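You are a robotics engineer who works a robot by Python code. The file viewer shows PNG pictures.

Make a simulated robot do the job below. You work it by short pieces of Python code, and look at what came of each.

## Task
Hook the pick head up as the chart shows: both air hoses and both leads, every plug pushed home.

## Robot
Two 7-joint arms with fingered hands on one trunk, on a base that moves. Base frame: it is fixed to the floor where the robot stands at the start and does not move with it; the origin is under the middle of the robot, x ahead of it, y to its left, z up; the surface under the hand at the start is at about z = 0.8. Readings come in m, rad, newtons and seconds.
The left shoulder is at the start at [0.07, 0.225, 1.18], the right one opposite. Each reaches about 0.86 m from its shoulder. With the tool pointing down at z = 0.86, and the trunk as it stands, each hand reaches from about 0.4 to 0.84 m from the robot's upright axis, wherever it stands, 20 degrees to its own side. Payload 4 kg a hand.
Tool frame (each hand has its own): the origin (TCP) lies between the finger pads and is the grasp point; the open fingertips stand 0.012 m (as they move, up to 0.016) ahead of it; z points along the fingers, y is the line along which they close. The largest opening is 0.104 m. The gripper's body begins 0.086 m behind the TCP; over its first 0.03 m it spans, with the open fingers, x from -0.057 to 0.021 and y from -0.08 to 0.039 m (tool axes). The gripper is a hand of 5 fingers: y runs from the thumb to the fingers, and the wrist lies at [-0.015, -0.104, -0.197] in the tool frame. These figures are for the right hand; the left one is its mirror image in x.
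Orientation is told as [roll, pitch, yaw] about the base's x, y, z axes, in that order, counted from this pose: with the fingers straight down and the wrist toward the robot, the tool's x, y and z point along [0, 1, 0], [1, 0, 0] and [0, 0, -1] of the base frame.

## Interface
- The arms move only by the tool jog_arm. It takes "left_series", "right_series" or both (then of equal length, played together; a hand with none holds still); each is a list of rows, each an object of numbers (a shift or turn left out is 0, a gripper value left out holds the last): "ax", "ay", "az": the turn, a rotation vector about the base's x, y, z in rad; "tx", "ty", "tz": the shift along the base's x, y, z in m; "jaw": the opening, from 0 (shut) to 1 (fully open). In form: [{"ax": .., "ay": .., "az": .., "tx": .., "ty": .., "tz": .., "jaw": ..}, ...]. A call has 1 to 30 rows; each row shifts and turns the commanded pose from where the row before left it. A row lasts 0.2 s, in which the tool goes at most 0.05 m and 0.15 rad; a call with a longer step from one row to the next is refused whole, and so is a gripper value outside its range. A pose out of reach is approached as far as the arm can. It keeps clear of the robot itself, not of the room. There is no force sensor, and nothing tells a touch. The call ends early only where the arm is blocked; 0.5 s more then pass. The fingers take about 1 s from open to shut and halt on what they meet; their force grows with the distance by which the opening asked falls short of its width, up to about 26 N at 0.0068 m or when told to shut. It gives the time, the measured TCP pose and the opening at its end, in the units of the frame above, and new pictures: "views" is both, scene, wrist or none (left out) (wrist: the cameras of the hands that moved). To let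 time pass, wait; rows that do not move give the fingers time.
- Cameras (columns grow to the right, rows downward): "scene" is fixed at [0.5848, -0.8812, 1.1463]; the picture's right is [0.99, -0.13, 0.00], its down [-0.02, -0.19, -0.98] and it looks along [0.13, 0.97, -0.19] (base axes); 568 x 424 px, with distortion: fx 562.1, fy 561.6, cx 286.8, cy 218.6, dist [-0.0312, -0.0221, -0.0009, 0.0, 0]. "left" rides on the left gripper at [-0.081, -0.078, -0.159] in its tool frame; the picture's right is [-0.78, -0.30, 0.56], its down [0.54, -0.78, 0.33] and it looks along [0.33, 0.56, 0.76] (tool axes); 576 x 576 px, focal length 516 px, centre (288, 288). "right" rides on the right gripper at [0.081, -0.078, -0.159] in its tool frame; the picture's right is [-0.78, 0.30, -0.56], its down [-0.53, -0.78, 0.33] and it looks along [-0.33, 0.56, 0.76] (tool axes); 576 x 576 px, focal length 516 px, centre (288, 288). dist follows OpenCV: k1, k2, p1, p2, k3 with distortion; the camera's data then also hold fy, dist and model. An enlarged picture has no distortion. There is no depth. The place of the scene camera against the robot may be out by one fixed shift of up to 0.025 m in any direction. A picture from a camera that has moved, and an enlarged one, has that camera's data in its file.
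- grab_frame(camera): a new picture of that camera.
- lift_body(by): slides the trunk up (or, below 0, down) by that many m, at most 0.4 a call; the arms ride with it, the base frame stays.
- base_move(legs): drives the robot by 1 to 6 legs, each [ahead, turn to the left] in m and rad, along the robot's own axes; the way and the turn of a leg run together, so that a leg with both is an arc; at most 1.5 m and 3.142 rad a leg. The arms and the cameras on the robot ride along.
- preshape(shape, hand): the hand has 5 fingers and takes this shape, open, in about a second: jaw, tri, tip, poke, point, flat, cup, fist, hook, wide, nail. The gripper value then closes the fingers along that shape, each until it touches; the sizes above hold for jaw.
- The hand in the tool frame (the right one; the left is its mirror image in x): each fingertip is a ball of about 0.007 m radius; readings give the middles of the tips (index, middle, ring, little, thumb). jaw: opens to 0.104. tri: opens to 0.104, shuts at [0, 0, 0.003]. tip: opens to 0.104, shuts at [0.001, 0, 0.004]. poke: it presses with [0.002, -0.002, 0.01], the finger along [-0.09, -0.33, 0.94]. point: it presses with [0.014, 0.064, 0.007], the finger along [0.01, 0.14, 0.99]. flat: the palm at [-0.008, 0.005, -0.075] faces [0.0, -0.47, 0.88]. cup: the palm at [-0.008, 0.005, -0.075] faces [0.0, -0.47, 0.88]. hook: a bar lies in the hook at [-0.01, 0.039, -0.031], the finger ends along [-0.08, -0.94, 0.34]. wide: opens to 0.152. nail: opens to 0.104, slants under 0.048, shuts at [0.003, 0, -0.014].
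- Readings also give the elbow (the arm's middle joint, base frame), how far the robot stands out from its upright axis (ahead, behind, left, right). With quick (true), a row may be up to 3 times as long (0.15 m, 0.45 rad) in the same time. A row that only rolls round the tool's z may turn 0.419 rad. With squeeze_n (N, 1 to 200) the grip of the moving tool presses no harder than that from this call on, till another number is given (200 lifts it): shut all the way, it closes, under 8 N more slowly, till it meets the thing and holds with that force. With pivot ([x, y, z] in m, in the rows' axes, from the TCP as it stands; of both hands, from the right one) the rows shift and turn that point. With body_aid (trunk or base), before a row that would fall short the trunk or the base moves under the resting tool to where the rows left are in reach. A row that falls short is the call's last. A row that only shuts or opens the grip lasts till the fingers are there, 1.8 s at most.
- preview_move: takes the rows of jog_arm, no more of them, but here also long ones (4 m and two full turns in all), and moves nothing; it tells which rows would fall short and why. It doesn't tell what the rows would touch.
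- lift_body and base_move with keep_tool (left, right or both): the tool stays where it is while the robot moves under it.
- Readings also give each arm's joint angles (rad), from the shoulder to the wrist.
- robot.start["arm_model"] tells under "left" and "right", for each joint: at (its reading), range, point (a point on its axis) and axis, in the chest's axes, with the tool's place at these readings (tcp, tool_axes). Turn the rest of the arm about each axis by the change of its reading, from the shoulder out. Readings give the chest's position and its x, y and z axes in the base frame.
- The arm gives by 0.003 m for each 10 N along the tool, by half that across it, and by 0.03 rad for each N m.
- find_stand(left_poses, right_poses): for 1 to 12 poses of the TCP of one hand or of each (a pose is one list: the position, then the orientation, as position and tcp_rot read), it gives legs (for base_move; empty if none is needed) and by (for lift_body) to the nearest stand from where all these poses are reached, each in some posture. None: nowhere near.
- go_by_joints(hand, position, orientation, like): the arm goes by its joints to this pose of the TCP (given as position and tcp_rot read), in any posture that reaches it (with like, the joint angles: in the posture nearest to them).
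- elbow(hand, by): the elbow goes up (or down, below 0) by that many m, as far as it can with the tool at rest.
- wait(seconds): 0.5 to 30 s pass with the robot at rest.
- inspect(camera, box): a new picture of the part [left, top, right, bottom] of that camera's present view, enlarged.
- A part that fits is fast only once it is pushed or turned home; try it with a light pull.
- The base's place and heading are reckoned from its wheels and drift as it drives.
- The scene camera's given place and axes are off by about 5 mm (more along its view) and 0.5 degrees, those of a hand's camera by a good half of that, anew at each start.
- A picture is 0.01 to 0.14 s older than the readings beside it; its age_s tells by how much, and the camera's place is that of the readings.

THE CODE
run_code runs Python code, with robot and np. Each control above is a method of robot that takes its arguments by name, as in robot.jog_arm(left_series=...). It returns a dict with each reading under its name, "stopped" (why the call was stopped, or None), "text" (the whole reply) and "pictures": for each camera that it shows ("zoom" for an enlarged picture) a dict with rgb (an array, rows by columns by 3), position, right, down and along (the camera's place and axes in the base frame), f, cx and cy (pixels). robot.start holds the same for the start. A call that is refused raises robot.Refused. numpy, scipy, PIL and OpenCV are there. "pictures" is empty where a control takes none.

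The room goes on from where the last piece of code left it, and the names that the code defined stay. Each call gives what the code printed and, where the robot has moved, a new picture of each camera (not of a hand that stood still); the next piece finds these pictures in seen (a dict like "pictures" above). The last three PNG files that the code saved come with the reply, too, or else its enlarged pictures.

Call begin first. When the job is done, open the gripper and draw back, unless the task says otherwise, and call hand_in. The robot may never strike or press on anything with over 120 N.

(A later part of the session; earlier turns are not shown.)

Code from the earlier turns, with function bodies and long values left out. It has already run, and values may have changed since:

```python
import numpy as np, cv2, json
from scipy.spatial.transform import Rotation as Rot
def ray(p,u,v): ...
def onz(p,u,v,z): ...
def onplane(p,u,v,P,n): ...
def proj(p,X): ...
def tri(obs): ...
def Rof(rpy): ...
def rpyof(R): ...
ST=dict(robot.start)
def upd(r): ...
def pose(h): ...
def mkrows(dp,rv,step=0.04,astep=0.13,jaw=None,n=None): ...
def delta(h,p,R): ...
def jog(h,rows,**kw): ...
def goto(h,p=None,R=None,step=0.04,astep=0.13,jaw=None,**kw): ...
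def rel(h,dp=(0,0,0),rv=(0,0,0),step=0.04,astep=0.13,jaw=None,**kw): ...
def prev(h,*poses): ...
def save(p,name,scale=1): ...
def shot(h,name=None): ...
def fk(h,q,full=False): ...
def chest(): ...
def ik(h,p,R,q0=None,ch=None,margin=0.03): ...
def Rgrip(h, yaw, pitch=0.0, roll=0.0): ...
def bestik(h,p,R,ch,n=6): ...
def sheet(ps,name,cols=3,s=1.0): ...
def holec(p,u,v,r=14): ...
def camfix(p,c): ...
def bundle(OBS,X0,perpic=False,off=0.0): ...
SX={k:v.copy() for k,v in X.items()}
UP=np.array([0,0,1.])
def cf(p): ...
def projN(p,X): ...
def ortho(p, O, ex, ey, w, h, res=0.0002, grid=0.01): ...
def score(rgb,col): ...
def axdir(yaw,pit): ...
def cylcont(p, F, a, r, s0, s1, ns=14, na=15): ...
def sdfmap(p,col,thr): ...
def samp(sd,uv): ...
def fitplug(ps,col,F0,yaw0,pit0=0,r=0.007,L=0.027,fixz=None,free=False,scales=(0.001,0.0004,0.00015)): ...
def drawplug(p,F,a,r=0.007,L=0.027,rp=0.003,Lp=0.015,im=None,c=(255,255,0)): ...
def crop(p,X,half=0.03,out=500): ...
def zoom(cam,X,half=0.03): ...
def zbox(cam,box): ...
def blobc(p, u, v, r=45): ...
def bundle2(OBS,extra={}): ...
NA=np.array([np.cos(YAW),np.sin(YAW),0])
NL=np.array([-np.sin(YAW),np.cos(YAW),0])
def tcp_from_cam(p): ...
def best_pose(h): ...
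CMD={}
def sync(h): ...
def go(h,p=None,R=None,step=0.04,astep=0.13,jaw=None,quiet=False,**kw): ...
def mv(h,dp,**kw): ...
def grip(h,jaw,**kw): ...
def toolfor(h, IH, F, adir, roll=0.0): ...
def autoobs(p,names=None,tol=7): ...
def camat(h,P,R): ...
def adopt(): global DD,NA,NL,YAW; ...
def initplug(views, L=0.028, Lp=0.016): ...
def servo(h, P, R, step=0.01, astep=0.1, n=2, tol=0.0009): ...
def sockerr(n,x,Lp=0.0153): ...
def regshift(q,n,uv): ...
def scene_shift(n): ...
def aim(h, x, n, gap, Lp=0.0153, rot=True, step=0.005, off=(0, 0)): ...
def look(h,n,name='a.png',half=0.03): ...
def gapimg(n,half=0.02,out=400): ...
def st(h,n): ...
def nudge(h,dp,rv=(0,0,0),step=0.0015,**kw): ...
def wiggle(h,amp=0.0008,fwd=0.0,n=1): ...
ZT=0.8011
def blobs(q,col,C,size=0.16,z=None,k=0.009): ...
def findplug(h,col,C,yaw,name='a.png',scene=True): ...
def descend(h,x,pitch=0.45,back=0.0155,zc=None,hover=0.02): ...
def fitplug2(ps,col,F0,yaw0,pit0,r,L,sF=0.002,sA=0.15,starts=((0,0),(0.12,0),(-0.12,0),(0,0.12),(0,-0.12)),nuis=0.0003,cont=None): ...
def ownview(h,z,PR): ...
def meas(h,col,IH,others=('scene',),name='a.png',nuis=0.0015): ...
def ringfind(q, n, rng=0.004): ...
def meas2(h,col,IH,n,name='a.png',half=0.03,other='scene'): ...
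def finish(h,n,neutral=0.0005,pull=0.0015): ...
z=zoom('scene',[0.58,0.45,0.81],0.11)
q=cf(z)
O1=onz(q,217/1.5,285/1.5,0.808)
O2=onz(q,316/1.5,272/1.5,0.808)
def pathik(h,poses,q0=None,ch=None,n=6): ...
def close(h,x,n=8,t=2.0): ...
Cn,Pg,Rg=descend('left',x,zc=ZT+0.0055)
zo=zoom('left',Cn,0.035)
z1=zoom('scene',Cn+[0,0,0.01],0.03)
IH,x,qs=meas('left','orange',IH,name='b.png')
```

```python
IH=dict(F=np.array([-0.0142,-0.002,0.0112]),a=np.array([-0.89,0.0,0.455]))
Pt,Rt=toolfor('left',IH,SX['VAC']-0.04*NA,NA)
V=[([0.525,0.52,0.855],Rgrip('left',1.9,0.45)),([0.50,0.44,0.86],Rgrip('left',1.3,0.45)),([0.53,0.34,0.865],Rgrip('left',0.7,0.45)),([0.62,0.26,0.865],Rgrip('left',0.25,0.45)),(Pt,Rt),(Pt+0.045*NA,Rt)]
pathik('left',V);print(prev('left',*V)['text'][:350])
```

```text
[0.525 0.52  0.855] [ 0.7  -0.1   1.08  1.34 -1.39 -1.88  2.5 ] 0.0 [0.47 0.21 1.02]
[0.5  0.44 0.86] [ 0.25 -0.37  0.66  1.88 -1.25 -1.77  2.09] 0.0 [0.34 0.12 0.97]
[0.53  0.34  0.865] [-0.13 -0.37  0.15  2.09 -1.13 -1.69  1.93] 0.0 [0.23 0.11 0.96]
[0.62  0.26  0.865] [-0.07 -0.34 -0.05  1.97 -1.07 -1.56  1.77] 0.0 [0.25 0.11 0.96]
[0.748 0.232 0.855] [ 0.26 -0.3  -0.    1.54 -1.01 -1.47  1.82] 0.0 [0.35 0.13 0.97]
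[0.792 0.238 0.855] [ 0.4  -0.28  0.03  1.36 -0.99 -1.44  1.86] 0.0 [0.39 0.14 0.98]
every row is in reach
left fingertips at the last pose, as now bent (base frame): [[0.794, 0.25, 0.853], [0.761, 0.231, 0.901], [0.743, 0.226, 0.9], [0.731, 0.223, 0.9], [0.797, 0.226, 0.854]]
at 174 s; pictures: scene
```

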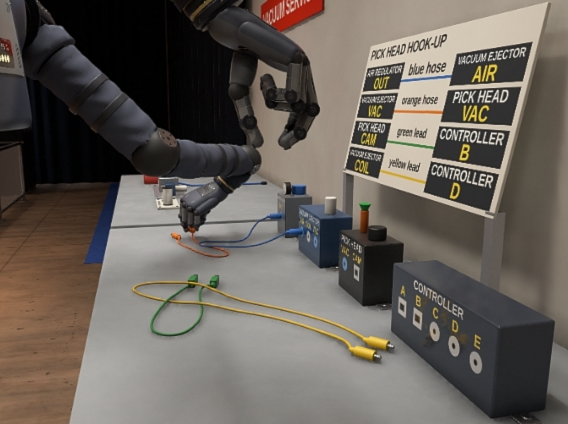

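```python
V=[([0.53,0.52,0.855],Rgrip('left',1.8,0.45)),([0.505,0.48,0.86],Rgrip('left',1.0,0.45)),([0.52,0.37,0.865],Rgrip('left',0.35,0.45)),([0.62,0.26,0.865],Rgrip('left',0.15,0.45))]
print(prev('left',*V)['text'][:100])
ims=[]
for P,R in V:
    go('left',P,R,step=0.02,astep=0.1);print(ST['left_grip_width'],ST['left_joint angles'],ST['left_elbow']);ims.append(zbox('scene',[130,170,330,320]))
sheet(ims,'a.png',cols=2)
```

```text
every row is in reach
left fingertips at the last pose, as now bent (base frame): [[0.621, 0.272, 0.
left cmd-read mm [ 0.8  2.  -0.8] [-0.     0.002 -0.002]
0.0093 [0.579, -0.07, 0.892, 1.389, -1.243, -1.962, 2.457] [0.4454, 0.2191, 1.0019]
left cmd-read mm [-0.2  0.6 -1.4] [-0.003 -0.003  0.004]
0.0096 [-0.019, -0.024, 0.391, 1.965, -0.836, -1.883, 2.039] [0.2648, 0.2242, 0.9411]
left cmd-read mm [ 1.1  1.  -1.1] [-0.003  0.008  0.001]
0.0096 [-0.344, 0.031, 0.026, 2.253, -0.724, -1.693, 1.892] [0.1635, 0.2354, 0.9516]
left cmd-read mm [ 0.5 -0.1 -0.7] [-0.     0.001 -0.005]
0.0089 [-0.063, -0.012, -0.264, 2.014, -0.812, -1.768, 1.895] [0.2518, 0.2151, 0.9393]
at 182 s; pictures: scene, left, a.png
```

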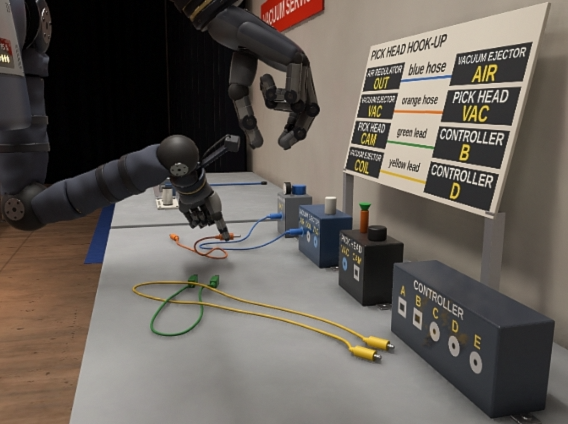

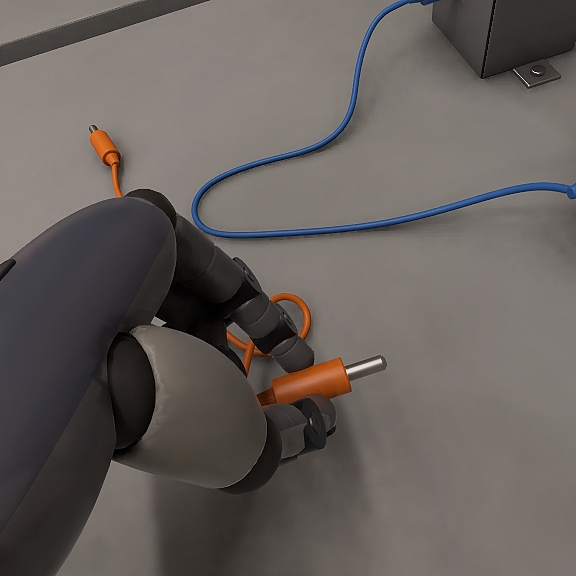

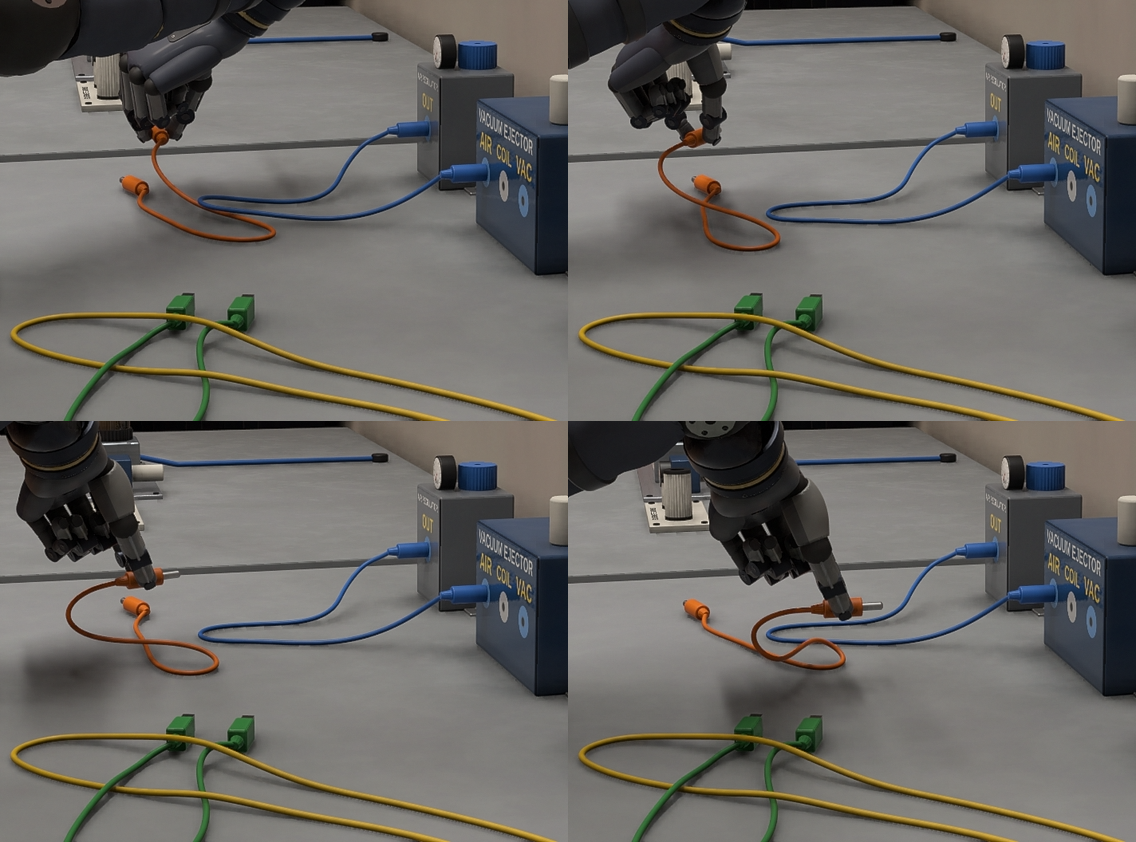

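```python
servo('left',Pt,Rt,step=0.015)
IH,x,qs=meas2('left','orange',IH,'VAC',half=0.04)
aim('left',x,'VAC',0.006,off=(0,-0.0003))
IH,x,qs=meas2('left','orange',IH,'VAC',name='b.png');print(ST['left_joint angles'],ST['left_elbow'])
```

```text
left at [0.7467 0.232  0.8552] err mm [ 1.   0.3 -0.5] [-0.006  0.006  0.003]
shift [0.5 0.5 0.4] 1.0 [-0.4  0.1  0. ] 1.0 good 0.6 in hand {'F': array([-0.0144, -0.0015,  0.0115]), 'a': array([-0.8996,  0.0028,  0.4366])} w 0.0107
tip from VAC along,left,up mm [-24.86   0.69   1.28] yaw,pitch -0.0 0.028
shift [-0.4  1.7  0.7] 1.0 [-0.4  0.1  0. ] 1.0 good 0.59 in hand {'F': array([-0.014 , -0.0015,  0.0122]), 'a': array([-0.8974, -0.0062,  0.4411])} w 0.0101
tip from VAC along,left,up mm [-6.52 -0.76 -0.14] yaw,pitch -0.008 -0.004
[0.365, -0.03, -0.304, 1.464, -0.693, -1.689, 2.012] [0.3889, 0.2097, 0.9702]
at 186 s; pictures: scene, left, a.png, b.png
```

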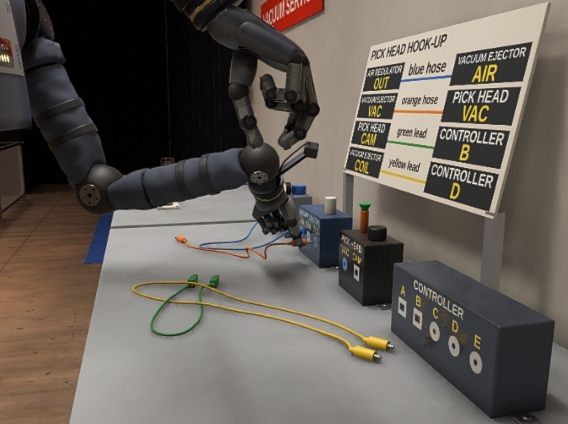

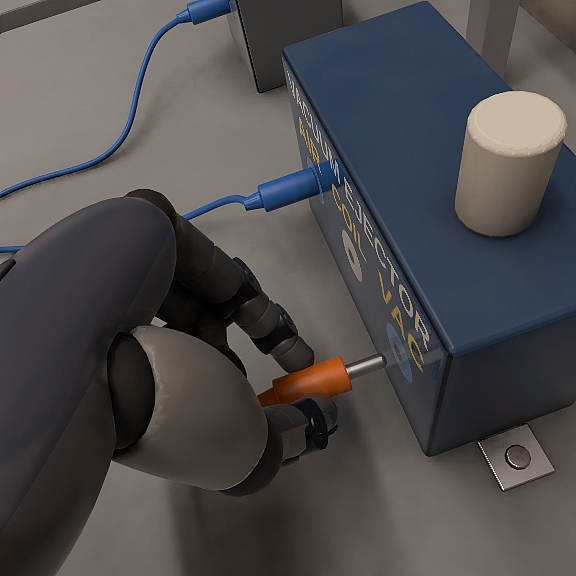

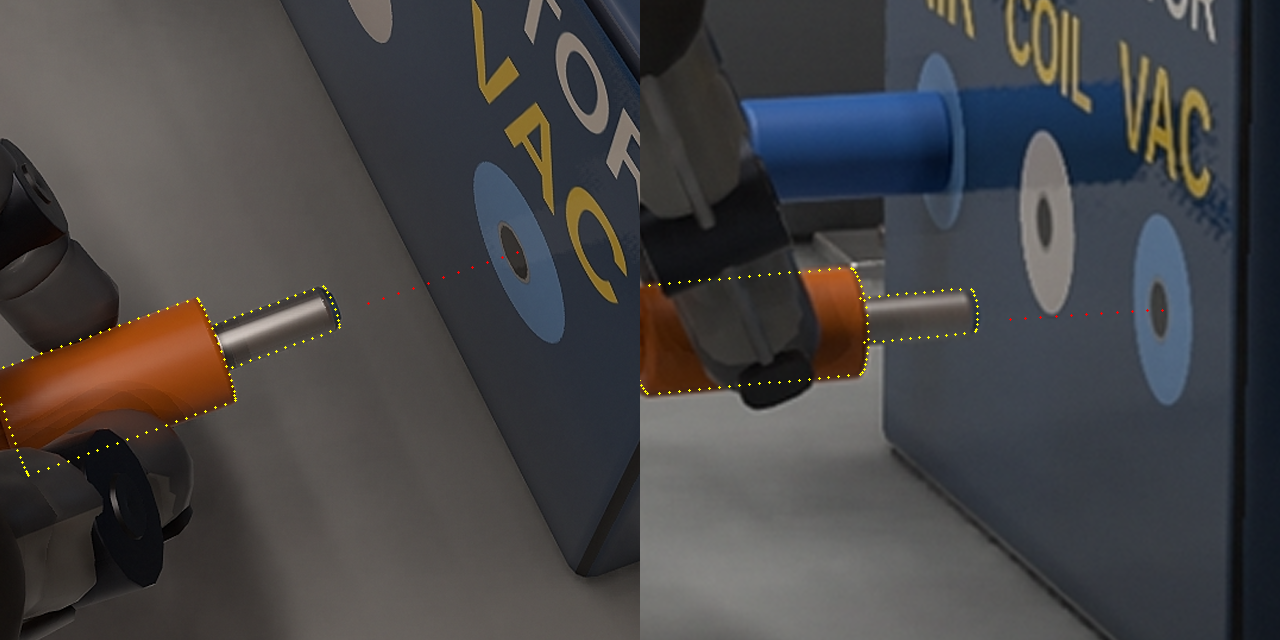

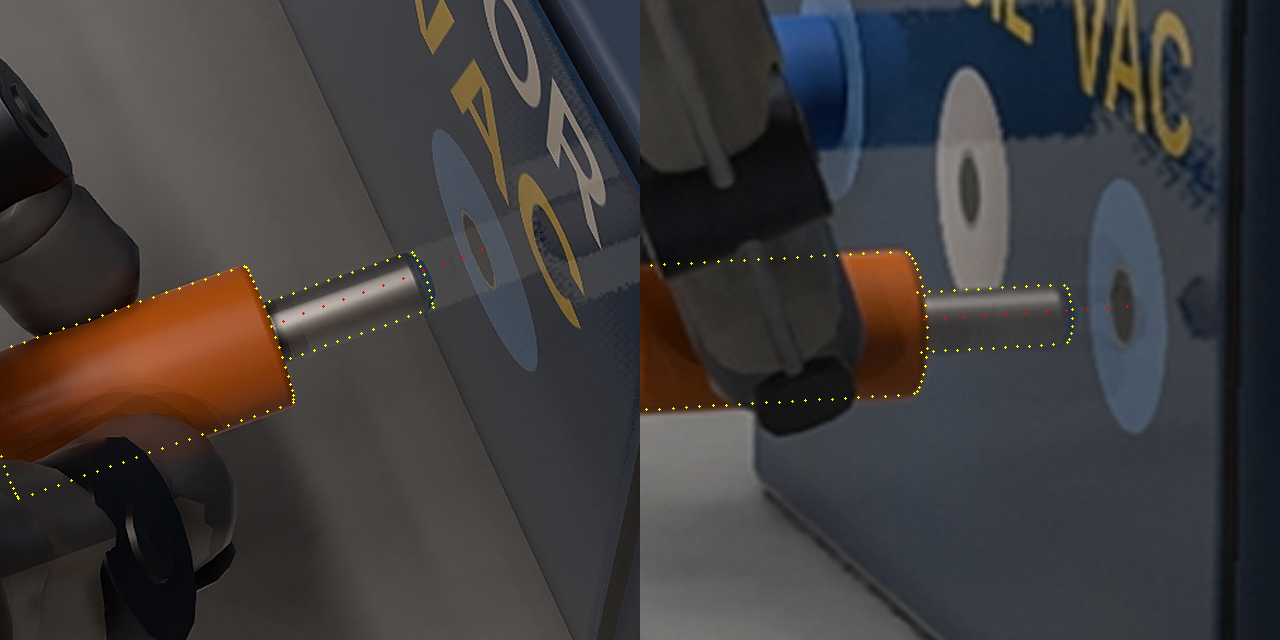

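```python
st('left','VAC')
nudge('left',0.003*NA+0.0007*NL+0.0001*UP);ims=[gapimg('VAC')]
nudge('left',0.007*NA);st('left','VAC');ims.append(gapimg('VAC'))
nudge('left',0.0065*NA);st('left','VAC');ims.append(gapimg('VAC'))
sheet(ims,'a.png',cols=3);look('left','VAC','b.png')
```

```text
tcp [-39.7  -0.7   4.1] cmd-meas [ 1.5  1.1 -0. ] [-0.453 -0.004  1.693] w 0.0101
tcp [-31.4   1.7   4.7] cmd-meas [ 3.2 -0.7 -0.5] [-0.452 -0.004  1.693] w 0.01
tcp [-23.9   1.9   6.3] cmd-meas [ 2.2 -0.9 -2.2] [-0.454 -0.003  1.693] w 0.0091
tcp from socket [-23.9   1.9   6.3] cmd-meas [ 2.2 -0.9 -2.2] w 0.0091
at 190 s; pictures: scene, left, a.png, b.png
```

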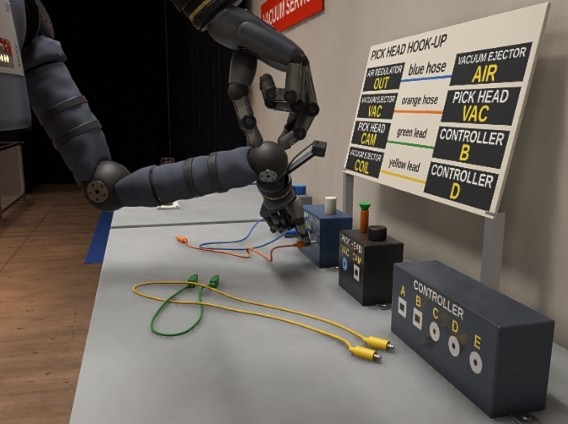

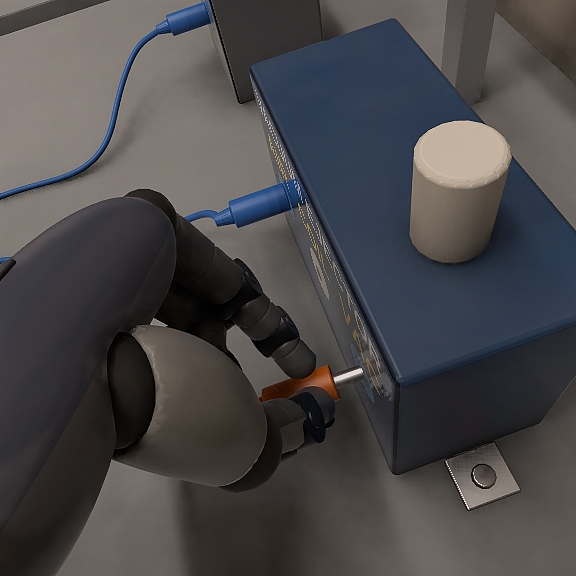

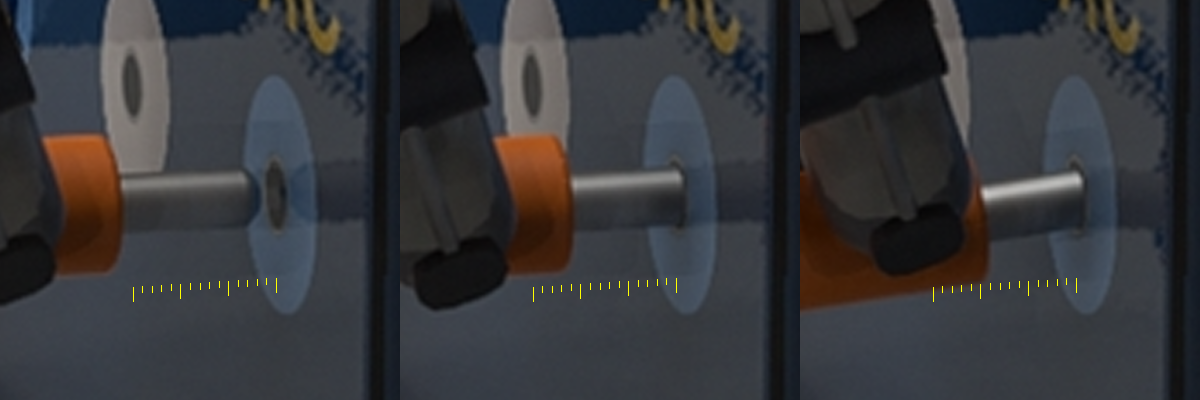

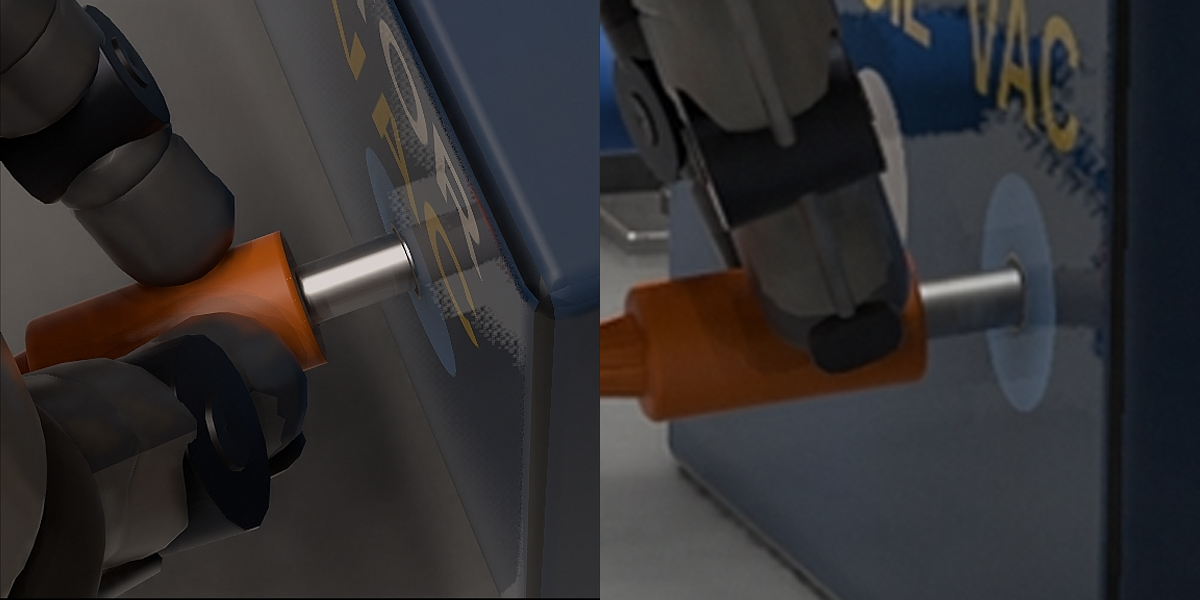

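```python
grip('left',0.18,squeeze_n=200);ims=[gapimg('VAC',0.03,500)]
P,R=best_pose('left');tg=SX['VAC']-0.028*NA+0.001*NL-0.001*UP
nudge('left',tg-P,step=0.003);st('left','VAC');ims.append(gapimg('VAC',0.03,500))
sheet(ims,'a.png',cols=3);look('left','VAC','b.png')
```

```text
width 0.0202 [[-0.0008, 0.0156, 0.0041], [0.009, -0.004, -0.0513], [-0.0004, -0.016, 0.0032]]
tcp [-27.1   0.7  -1. ] cmd-meas [ 1.2 -1.6 -1.3] [-0.454 -0.004  1.692] w 0.0213
tcp from socket [-27.1   0.7  -1. ] cmd-meas [ 1.2 -1.6 -1.3] w 0.0213
at 192 s; pictures: scene, left, a.png, b.png
```

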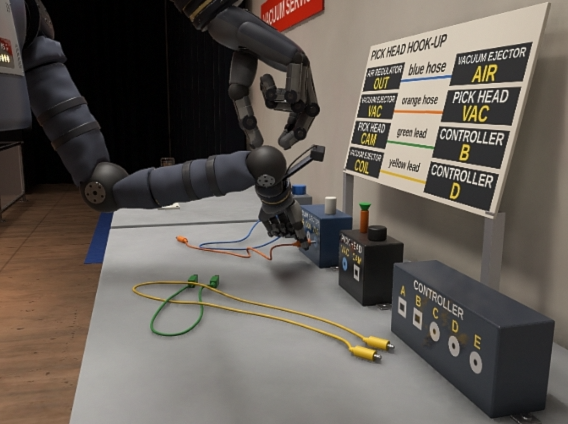

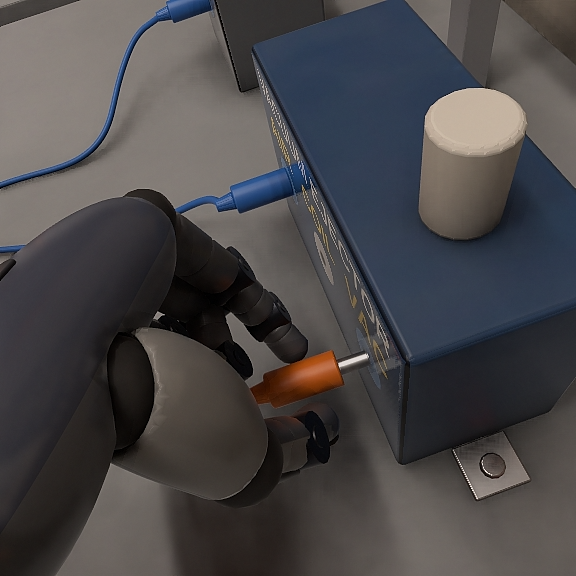

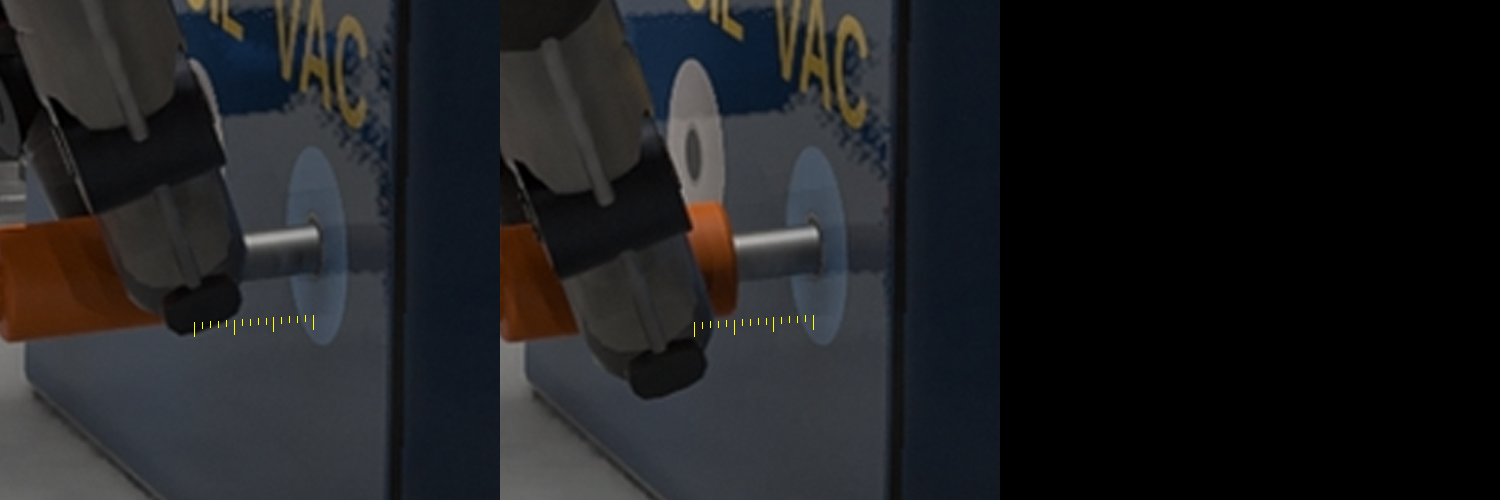

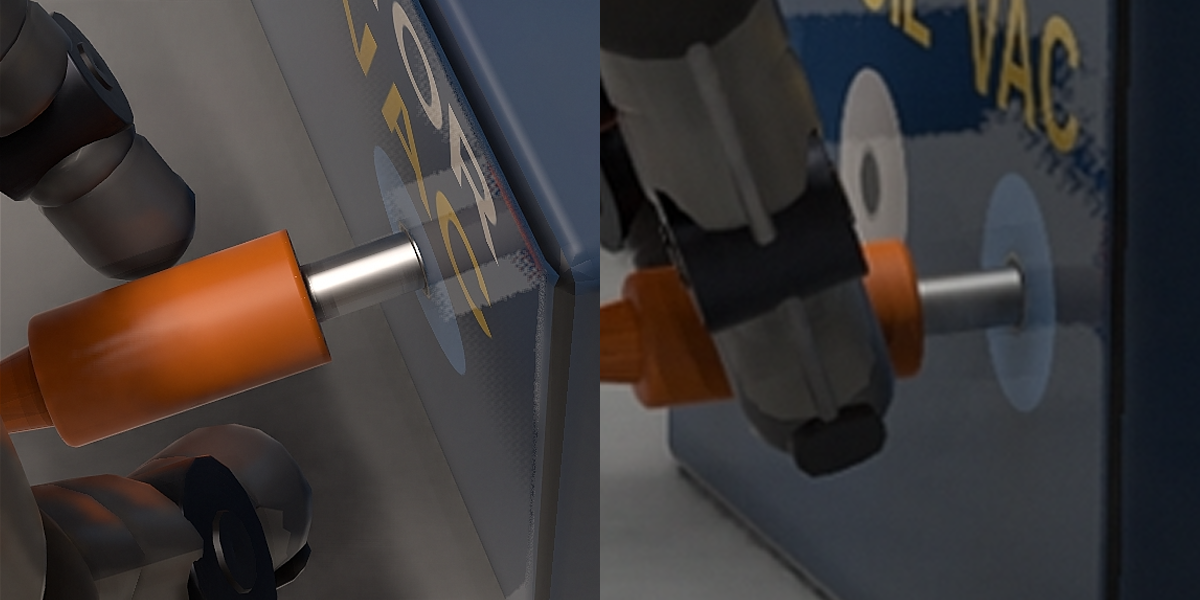

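```python
nudge('left',0.0014*UP-0.001*NA+0.0005*NL)
grip('left',0.0);ims=[gapimg('VAC',0.025)]
nudge('left',0.0016*UP,rv=0.05*NL);st('left','VAC');ims.append(gapimg('VAC',0.025))
wiggle('left',0.0006,0.006);st('left','VAC');ims.append(gapimg('VAC',0.025))
wiggle('left',0.0008,0.006);st('left','VAC');ims.append(gapimg('VAC',0.025))
sheet(ims,'a.png',cols=4);look('left','VAC','b.png')
```

```text
width 0.0115 [[-0.0009, 0.011, 0.0034], [0.0092, -0.0028, -0.0501], [-0.0001, -0.0111, 0.0017]]
tcp [-29.    1.2   0.2] cmd-meas [ 2.1 -1.6  0.5] [-0.401 -0.002  1.695] w 0.0108
tcp [-24.1   0.8   0.6] cmd-meas [ 3.3 -1.2  0.1] [-0.402 -0.003  1.695] w 0.0108
tcp [-22.2   0.5   1.4] cmd-meas [ 7.4 -0.9 -0.7] [-0.396 -0.001  1.696] w 0.0107
tcp from socket [-22.2   0.5   1.4] cmd-meas [ 7.4 -0.9 -0.7] w 0.0107
at 199 s; pictures: scene, left, a.png, b.png
```

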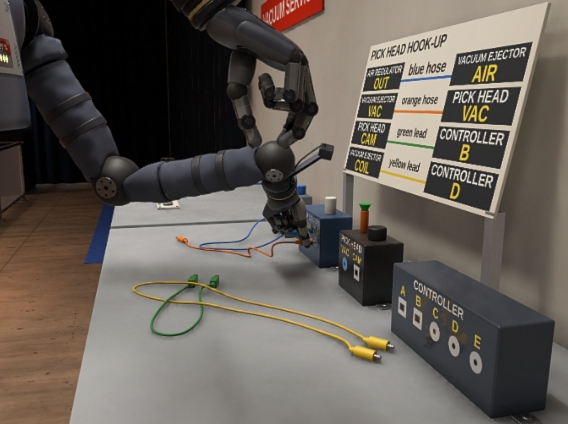

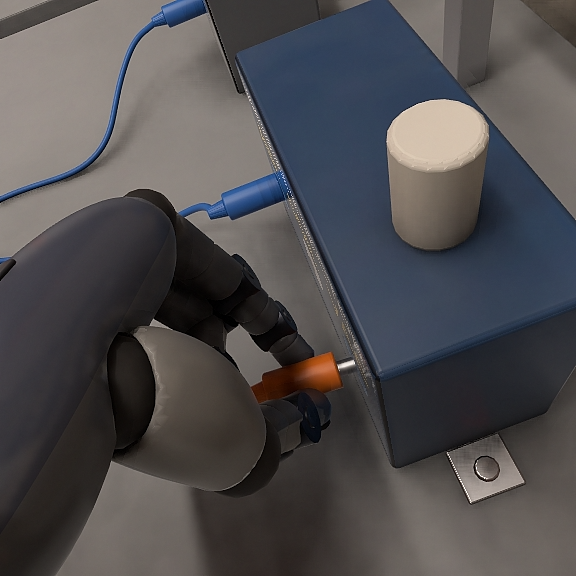

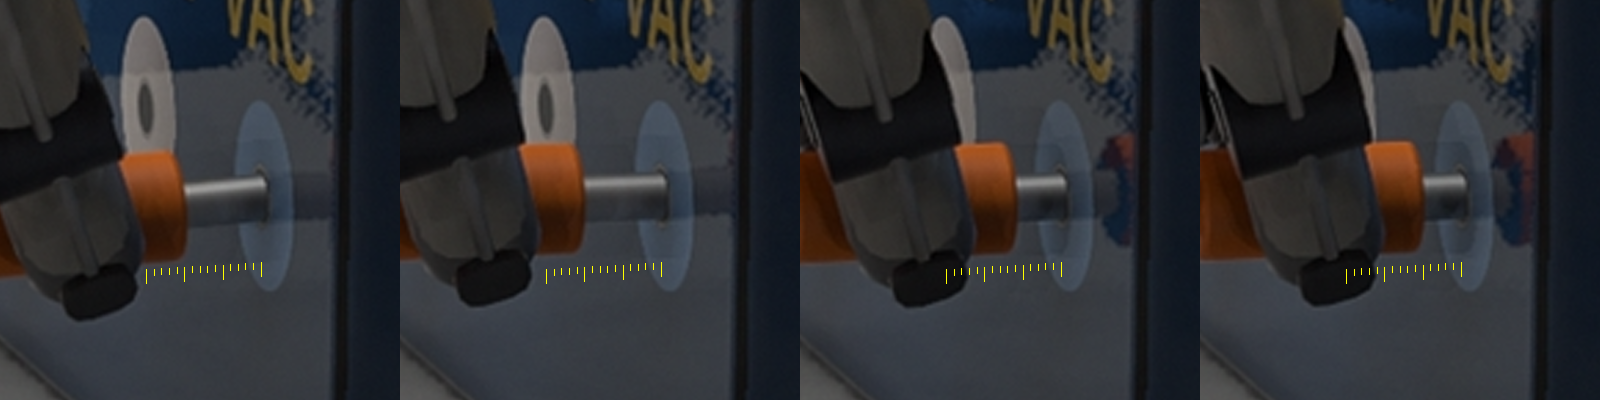

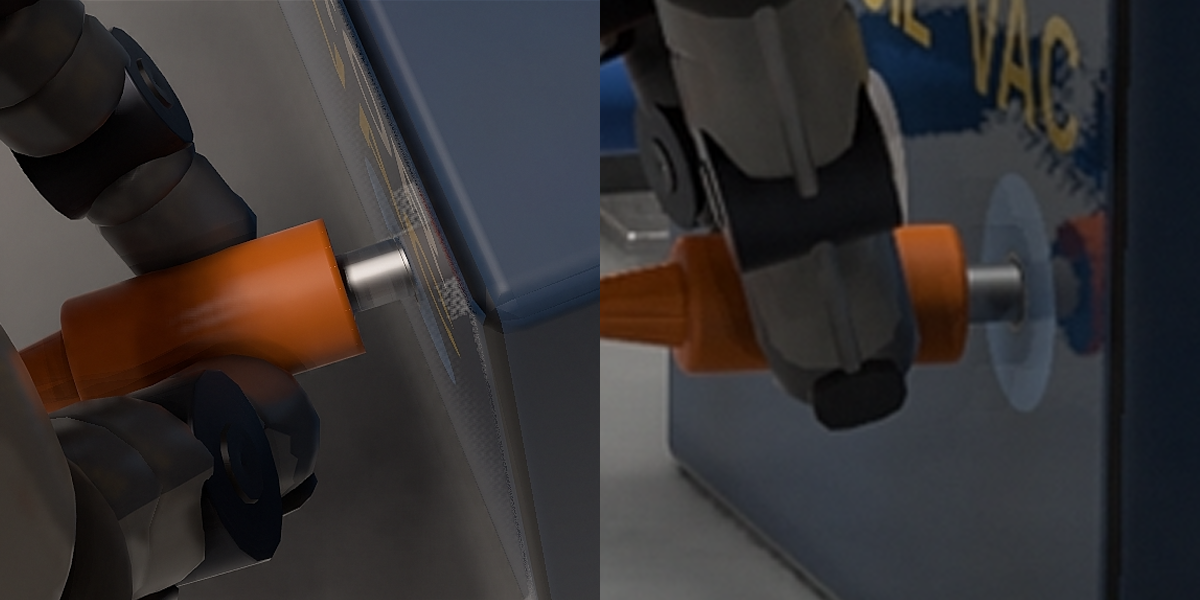

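```python
ims=[]
for k in range(3):
    wiggle('left',0.0008,0.003 if k<2 else 0.002);st('left','VAC');ims.append(gapimg('VAC',0.025))
sheet(ims,'a.png',cols=3);look('left','VAC','b.png')
```

```text
tcp [-20.1   0.4   0.6] cmd-meas [ 8.3 -0.8  0.1] [-0.397 -0.003  1.695] w 0.0103
tcp [-15.6  -0.6   0.2] cmd-meas [6.8 0.2 0.5] [-0.396 -0.001  1.694] w 0.0103
tcp [-15.6  -0.6  -0. ] cmd-meas [8.7 0.2 0.7] [-0.396 -0.001  1.696] w 0.0102
tcp from socket [-15.6  -0.6  -0. ] cmd-meas [8.7 0.2 0.7] w 0.0102
at 206 s; pictures: scene, left, a.png, b.png
```

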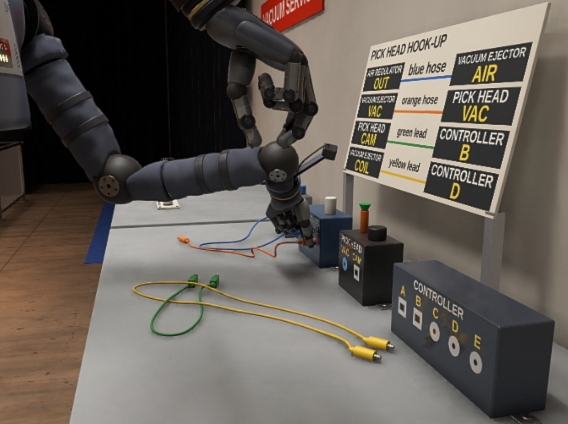

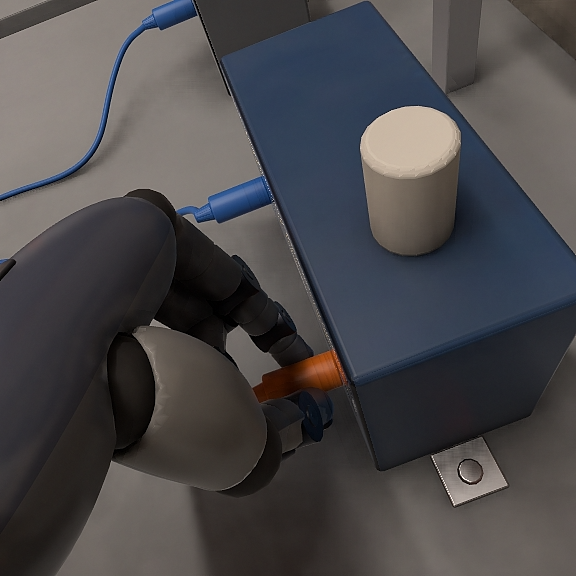

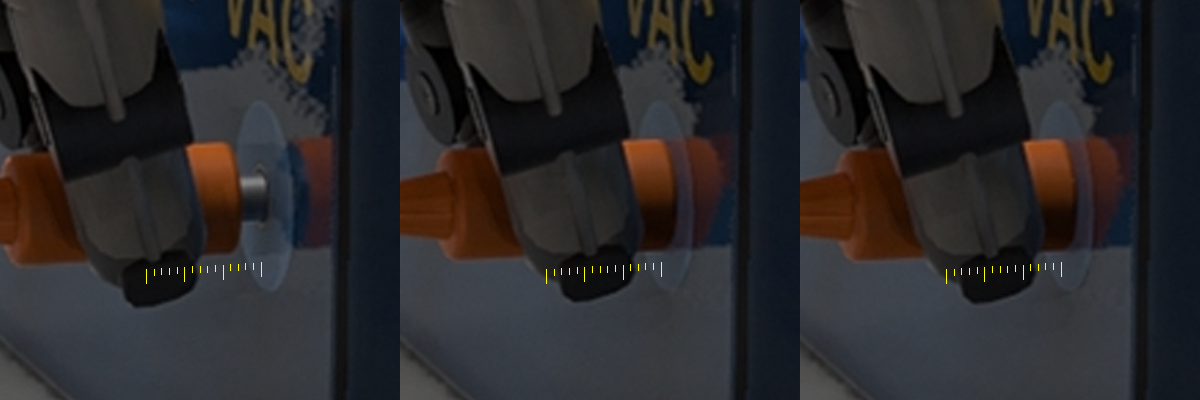

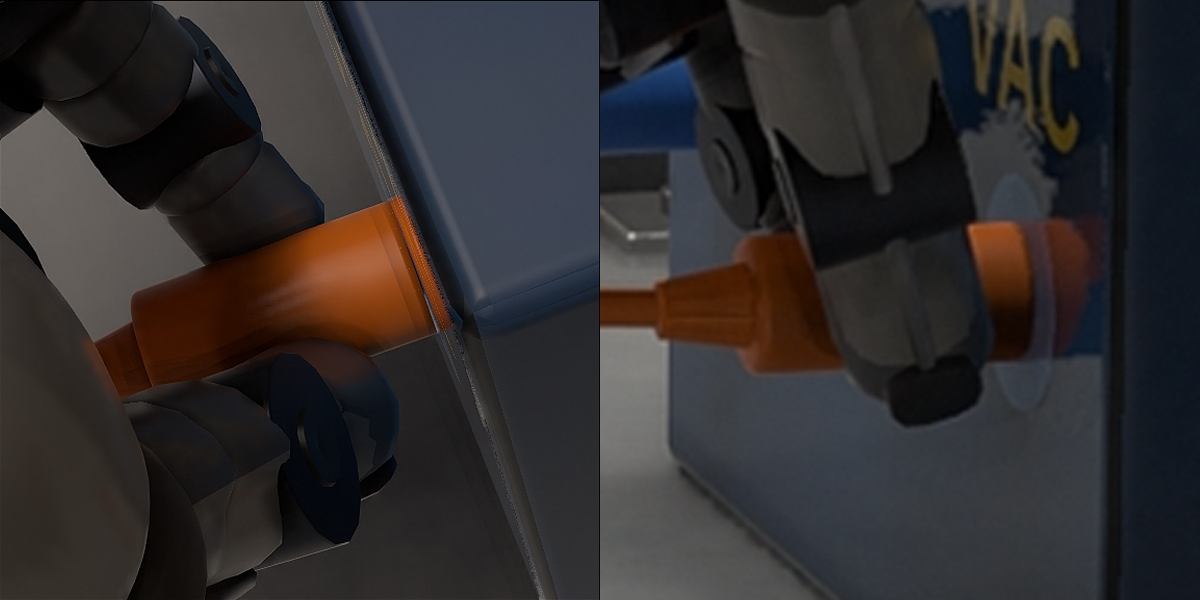

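```python
def finish(h,n,neutral=0.0005,pull=0.002,extra=0.0):
    ims=[]
    if extra: nudge(h,extra*NA)
    st(h,n);ims.append(gapimg(n))
    P,R=best_pose(h);e=(CMD[h][0]-P)@NA
    nudge(h,-(e-neutral+0.002)*NA,step=0.002);st(h,n)
    nudge(h,-pull*NA);st(h,n);ims.append(gapimg(n))
    nudge(h,(pull+0.003)*NA);nudge(h,-0.002*NA)
    grip(h,0.22);sync(h)
    mv(h,-0.008*NA+0.022*UP,step=0.008,quiet=True)
    mv(h,-0.03*NA+0.045*UP,step=0.02,quiet=True)
    ims.append(gapimg(n));sheet(ims,'a.png',cols=3)
finish('left','VAC',neutral=0.001)
go('left',[0.62,0.36,0.96],Rgrip('left',0.6,0.45),jaw=0.25)
z=zoom('scene',[0.63,0.35,0.81],0.11);save(z,'b.png',2)
```

```text
tcp [-15.6  -0.6  -0. ] cmd-meas [8.7 0.2 0.7] [-0.396 -0.001  1.696] w 0.0102
tcp [-17.6  -0.4   0.4] cmd-meas [ 1.  -0.   0.3] [-0.405 -0.002  1.691] w 0.0102
tcp [-18.4  -0.7  -0.1] cmd-meas [-0.2  0.3  0.8] [-0.405 -0.     1.691] w 0.0101
width 0.0246 [[-0.0006, 0.0188, 0.0044], [0.0083, -0.0034, -0.0493], [-0.0003, -0.0201, 0.0036]]
left cmd-read mm [ 1.2 -0.3 -0.2] [-0.002 -0.001  0.004]
at 215 s; pictures: scene, left, a.png, b.png
```

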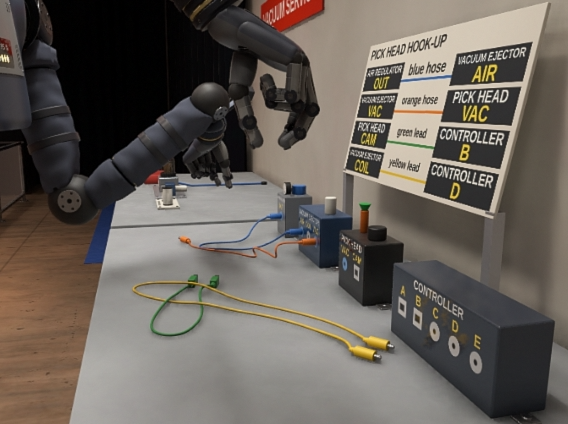

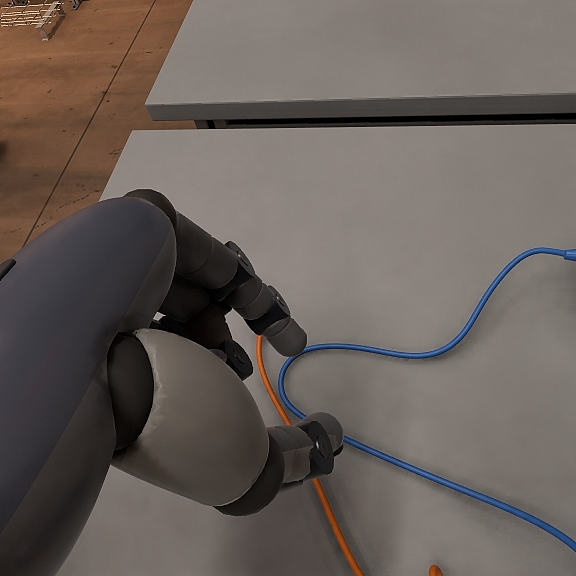

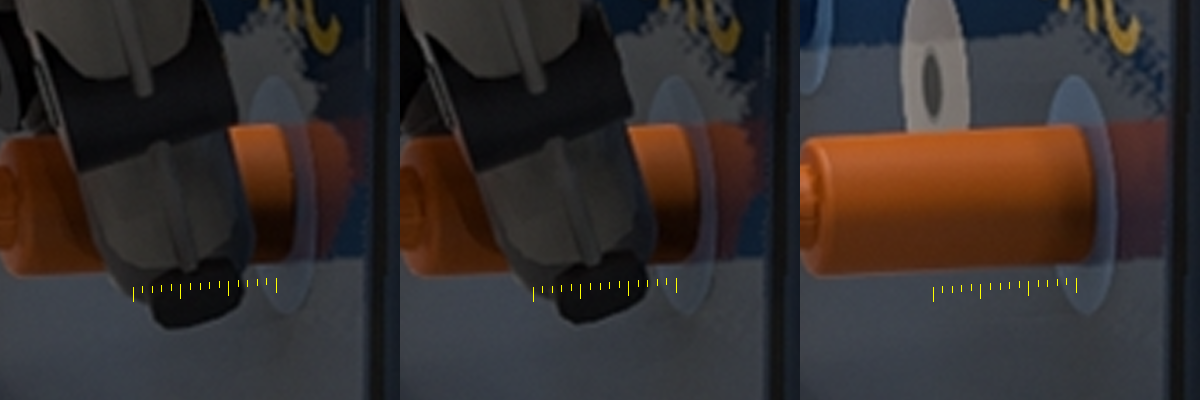

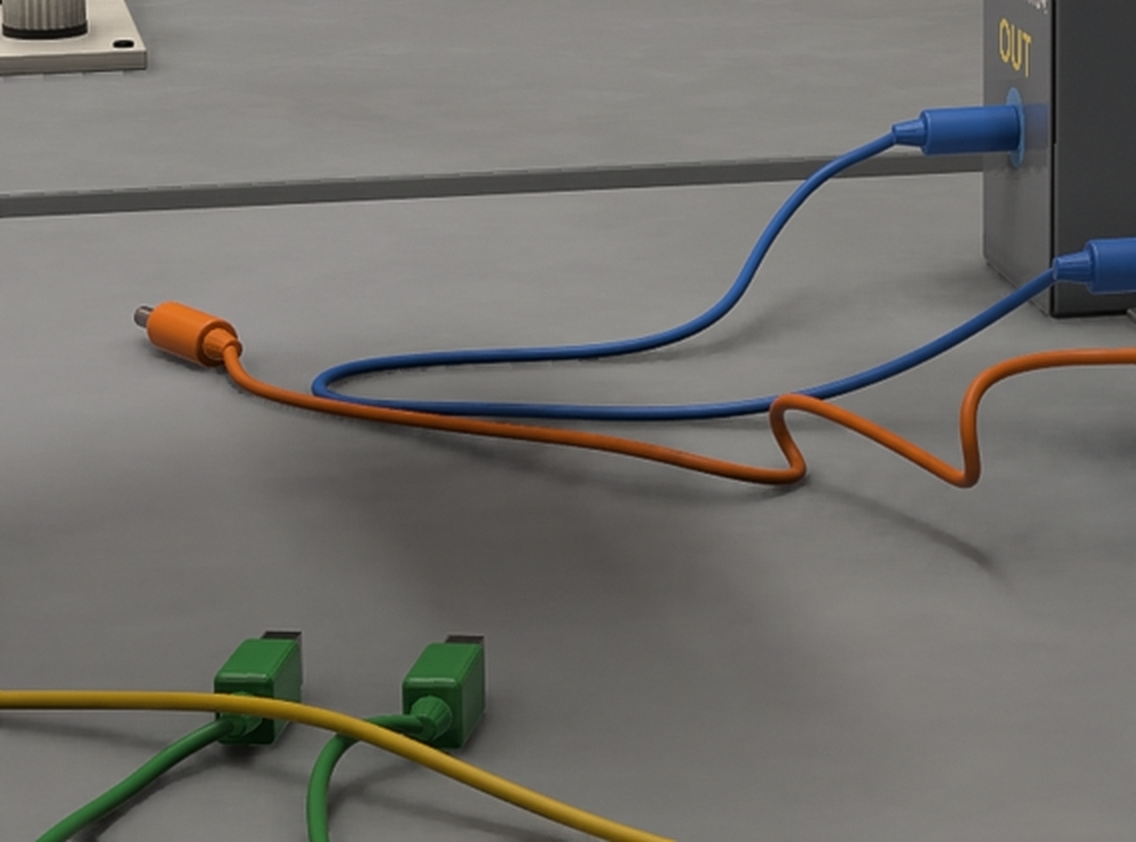

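```python
O1=onz(cf(z),185/2,332/2,0.808);print(O1)
V=[([0.58,0.44,0.92],Rgrip('left',1.3,0.45)),(O1+[0,0,0.06]-0.025*axdir(2.1,0),Rgrip('left',2.1,0.45)),(O1,Rgrip('left',2.2,0.45))]
print(prev('left',*V)['text'][:300])
for P,R in V[:2]: go('left',P,R,astep=0.1)
print(ST['left_joint angles'],ST['left_elbow'])
x=findplug('left','orange',O1,2.1,scene=False)
```

```text
[0.5271 0.4734 0.808 ]
left hand would fall short: row 2, 3, 4, 5, 6, 7 (row 2: the arm would meet the robot's body; short by 0.03 m and 0.209 rad; another posture of the arm reaches the last pose; with body_aid the robot looks for a place from which the rows are in reach)
left fingertips at the last pose, as now bent (ba
!! off [-0.0242  0.0506 -0.0253] [ 0.0027 -0.0014  0.4398] time_s: 215.5
left_position: [0.6042, 0.3894, 0.9453]
left_tcp_rot: [-0.447, 0.0, 2.431]
left_grip_width: 0.0272
left_shape: tip
left_fingertips: [[-0.0011, 0.0201, 0.0039], [0.0077, -0.0031, -0.0473]
!! off [-0.0644  0.0626 -0.0776] [ 0.0032 -0.0003  1.2398] time_s: 215.8
left_position: [0.6042, 0.3892, 0.9456]
left_tcp_rot: [-0.447, 0.0, 2.431]
left_grip_width: 0.0272
left_shape: tip
left_fingertips: [[-0.0011, 0.0201, 0.0039], [0.0077, -0.0031, -0.0473]
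[0.272, -0.164, 0.195, 1.934, -1.126, -2.014, 1.84] [0.3627, 0.1744, 0.9615]
[(array([0.5247, 0.4744]), np.float64(2.3680154709019536), 154.88000000000002)]
flat [ 0.5217  0.4772  0.8078  2.1228 -0.0001] 0.5471698113207547
at 216 s; pictures: scene, left, a.png
```

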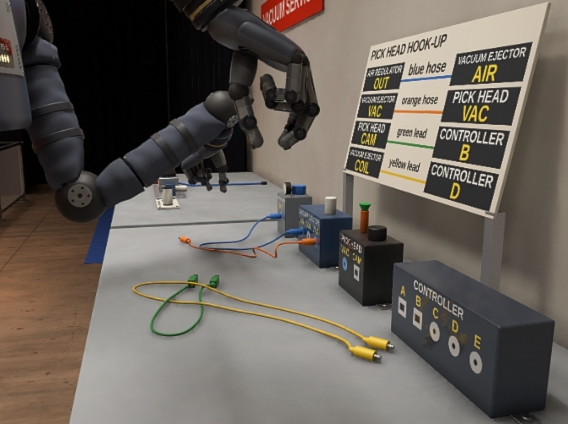

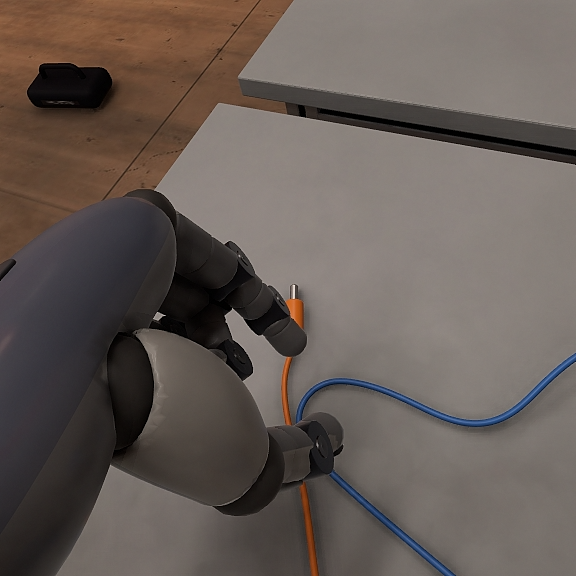

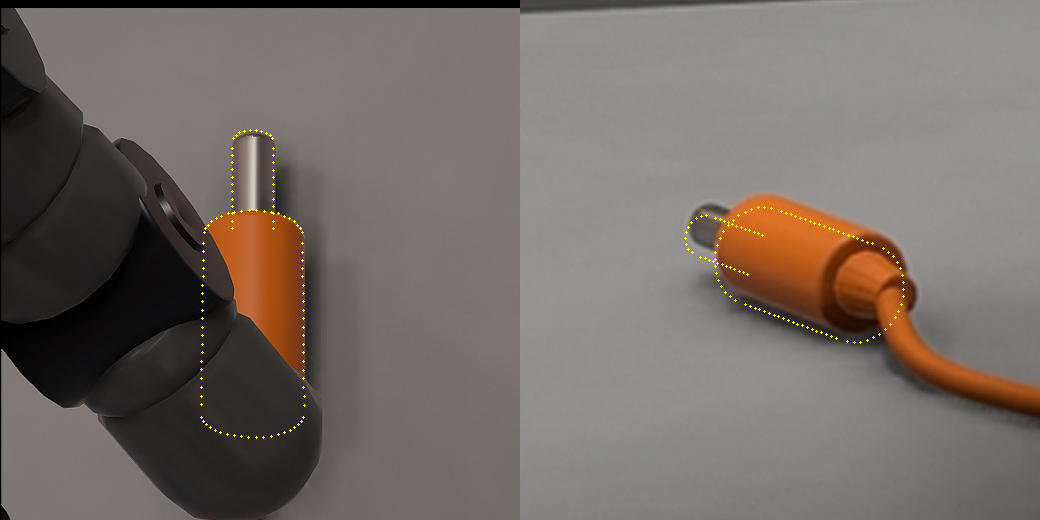

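```python
def okpath(h,V,show=True):
    t=prev(h,*V)['text'];ok=t.startswith('every row')
    if show or not ok: print(t.split('\n')[0][:300])
    return ok
def path(h,V,**kw):
    if not okpath(h,V,False): return False
    for P,R in V: go(h,P,R,**kw)
    return True
x=np.array([0.5217,0.4772,0.8078,2.1228,0,0.0067,0.027]);Cn=x[:3]-0.0155*axdir(2.12,0)
for pit in (0.45,0.35):
    V=[([0.62,0.50,0.90],Rgrip('left',0.9,pit)),([0.57,0.52,0.875],Rgrip('left',2.0,pit)),(Cn+[0,0,0.04],Rgrip('left',2.12,pit)),(Cn,Rgrip('left',2.12,pit))]
    okpath('left',V)
```

```text
every row is in reach
every row is in reach
at 216 s; pictures: scene
```

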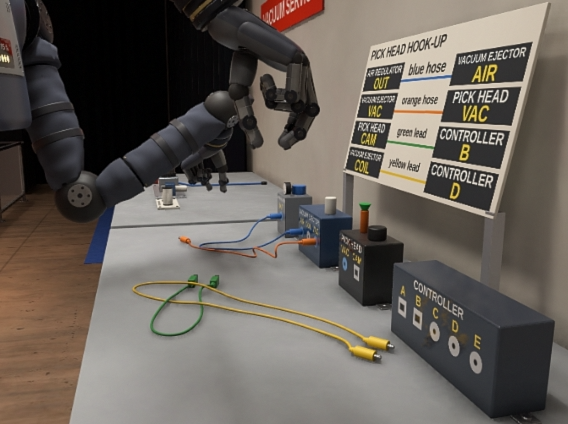

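```python
pit=0.45
print(path('left',[([0.62,0.50,0.90],Rgrip('left',0.9,pit)),([0.57,0.52,0.875],Rgrip('left',2.0,pit)),(Cn+[0,0,0.035],Rgrip('left',2.12,pit))],astep=0.1,step=0.03))
print(ST['left_joint angles'],ST['left_elbow'])
x=findplug('left','orange',Cn,2.12,scene=False)
```

```text
left cmd-read mm [-2.3 -0.8 -0.9] [0.003 0.003 0.005]
left cmd-read mm [-0.8  1.6 -0.7] [ 0.002 -0.004  0.003]
left cmd-read mm [-1.   2.2 -0.8] [-0.003 -0.002  0.006]
True
[0.714, -0.161, 1.08, 1.318, -1.342, -2.018, 2.752] [0.4771, 0.189, 1.0294]
[(array([0.5242, 0.4739]), np.float64(0.9166310861699609), 131.36)]
flat [ 0.5239  0.4795  0.8078  1.5456 -0.    ] 0.20754716981132076
at 221 s; pictures: scene, left, a.png
```

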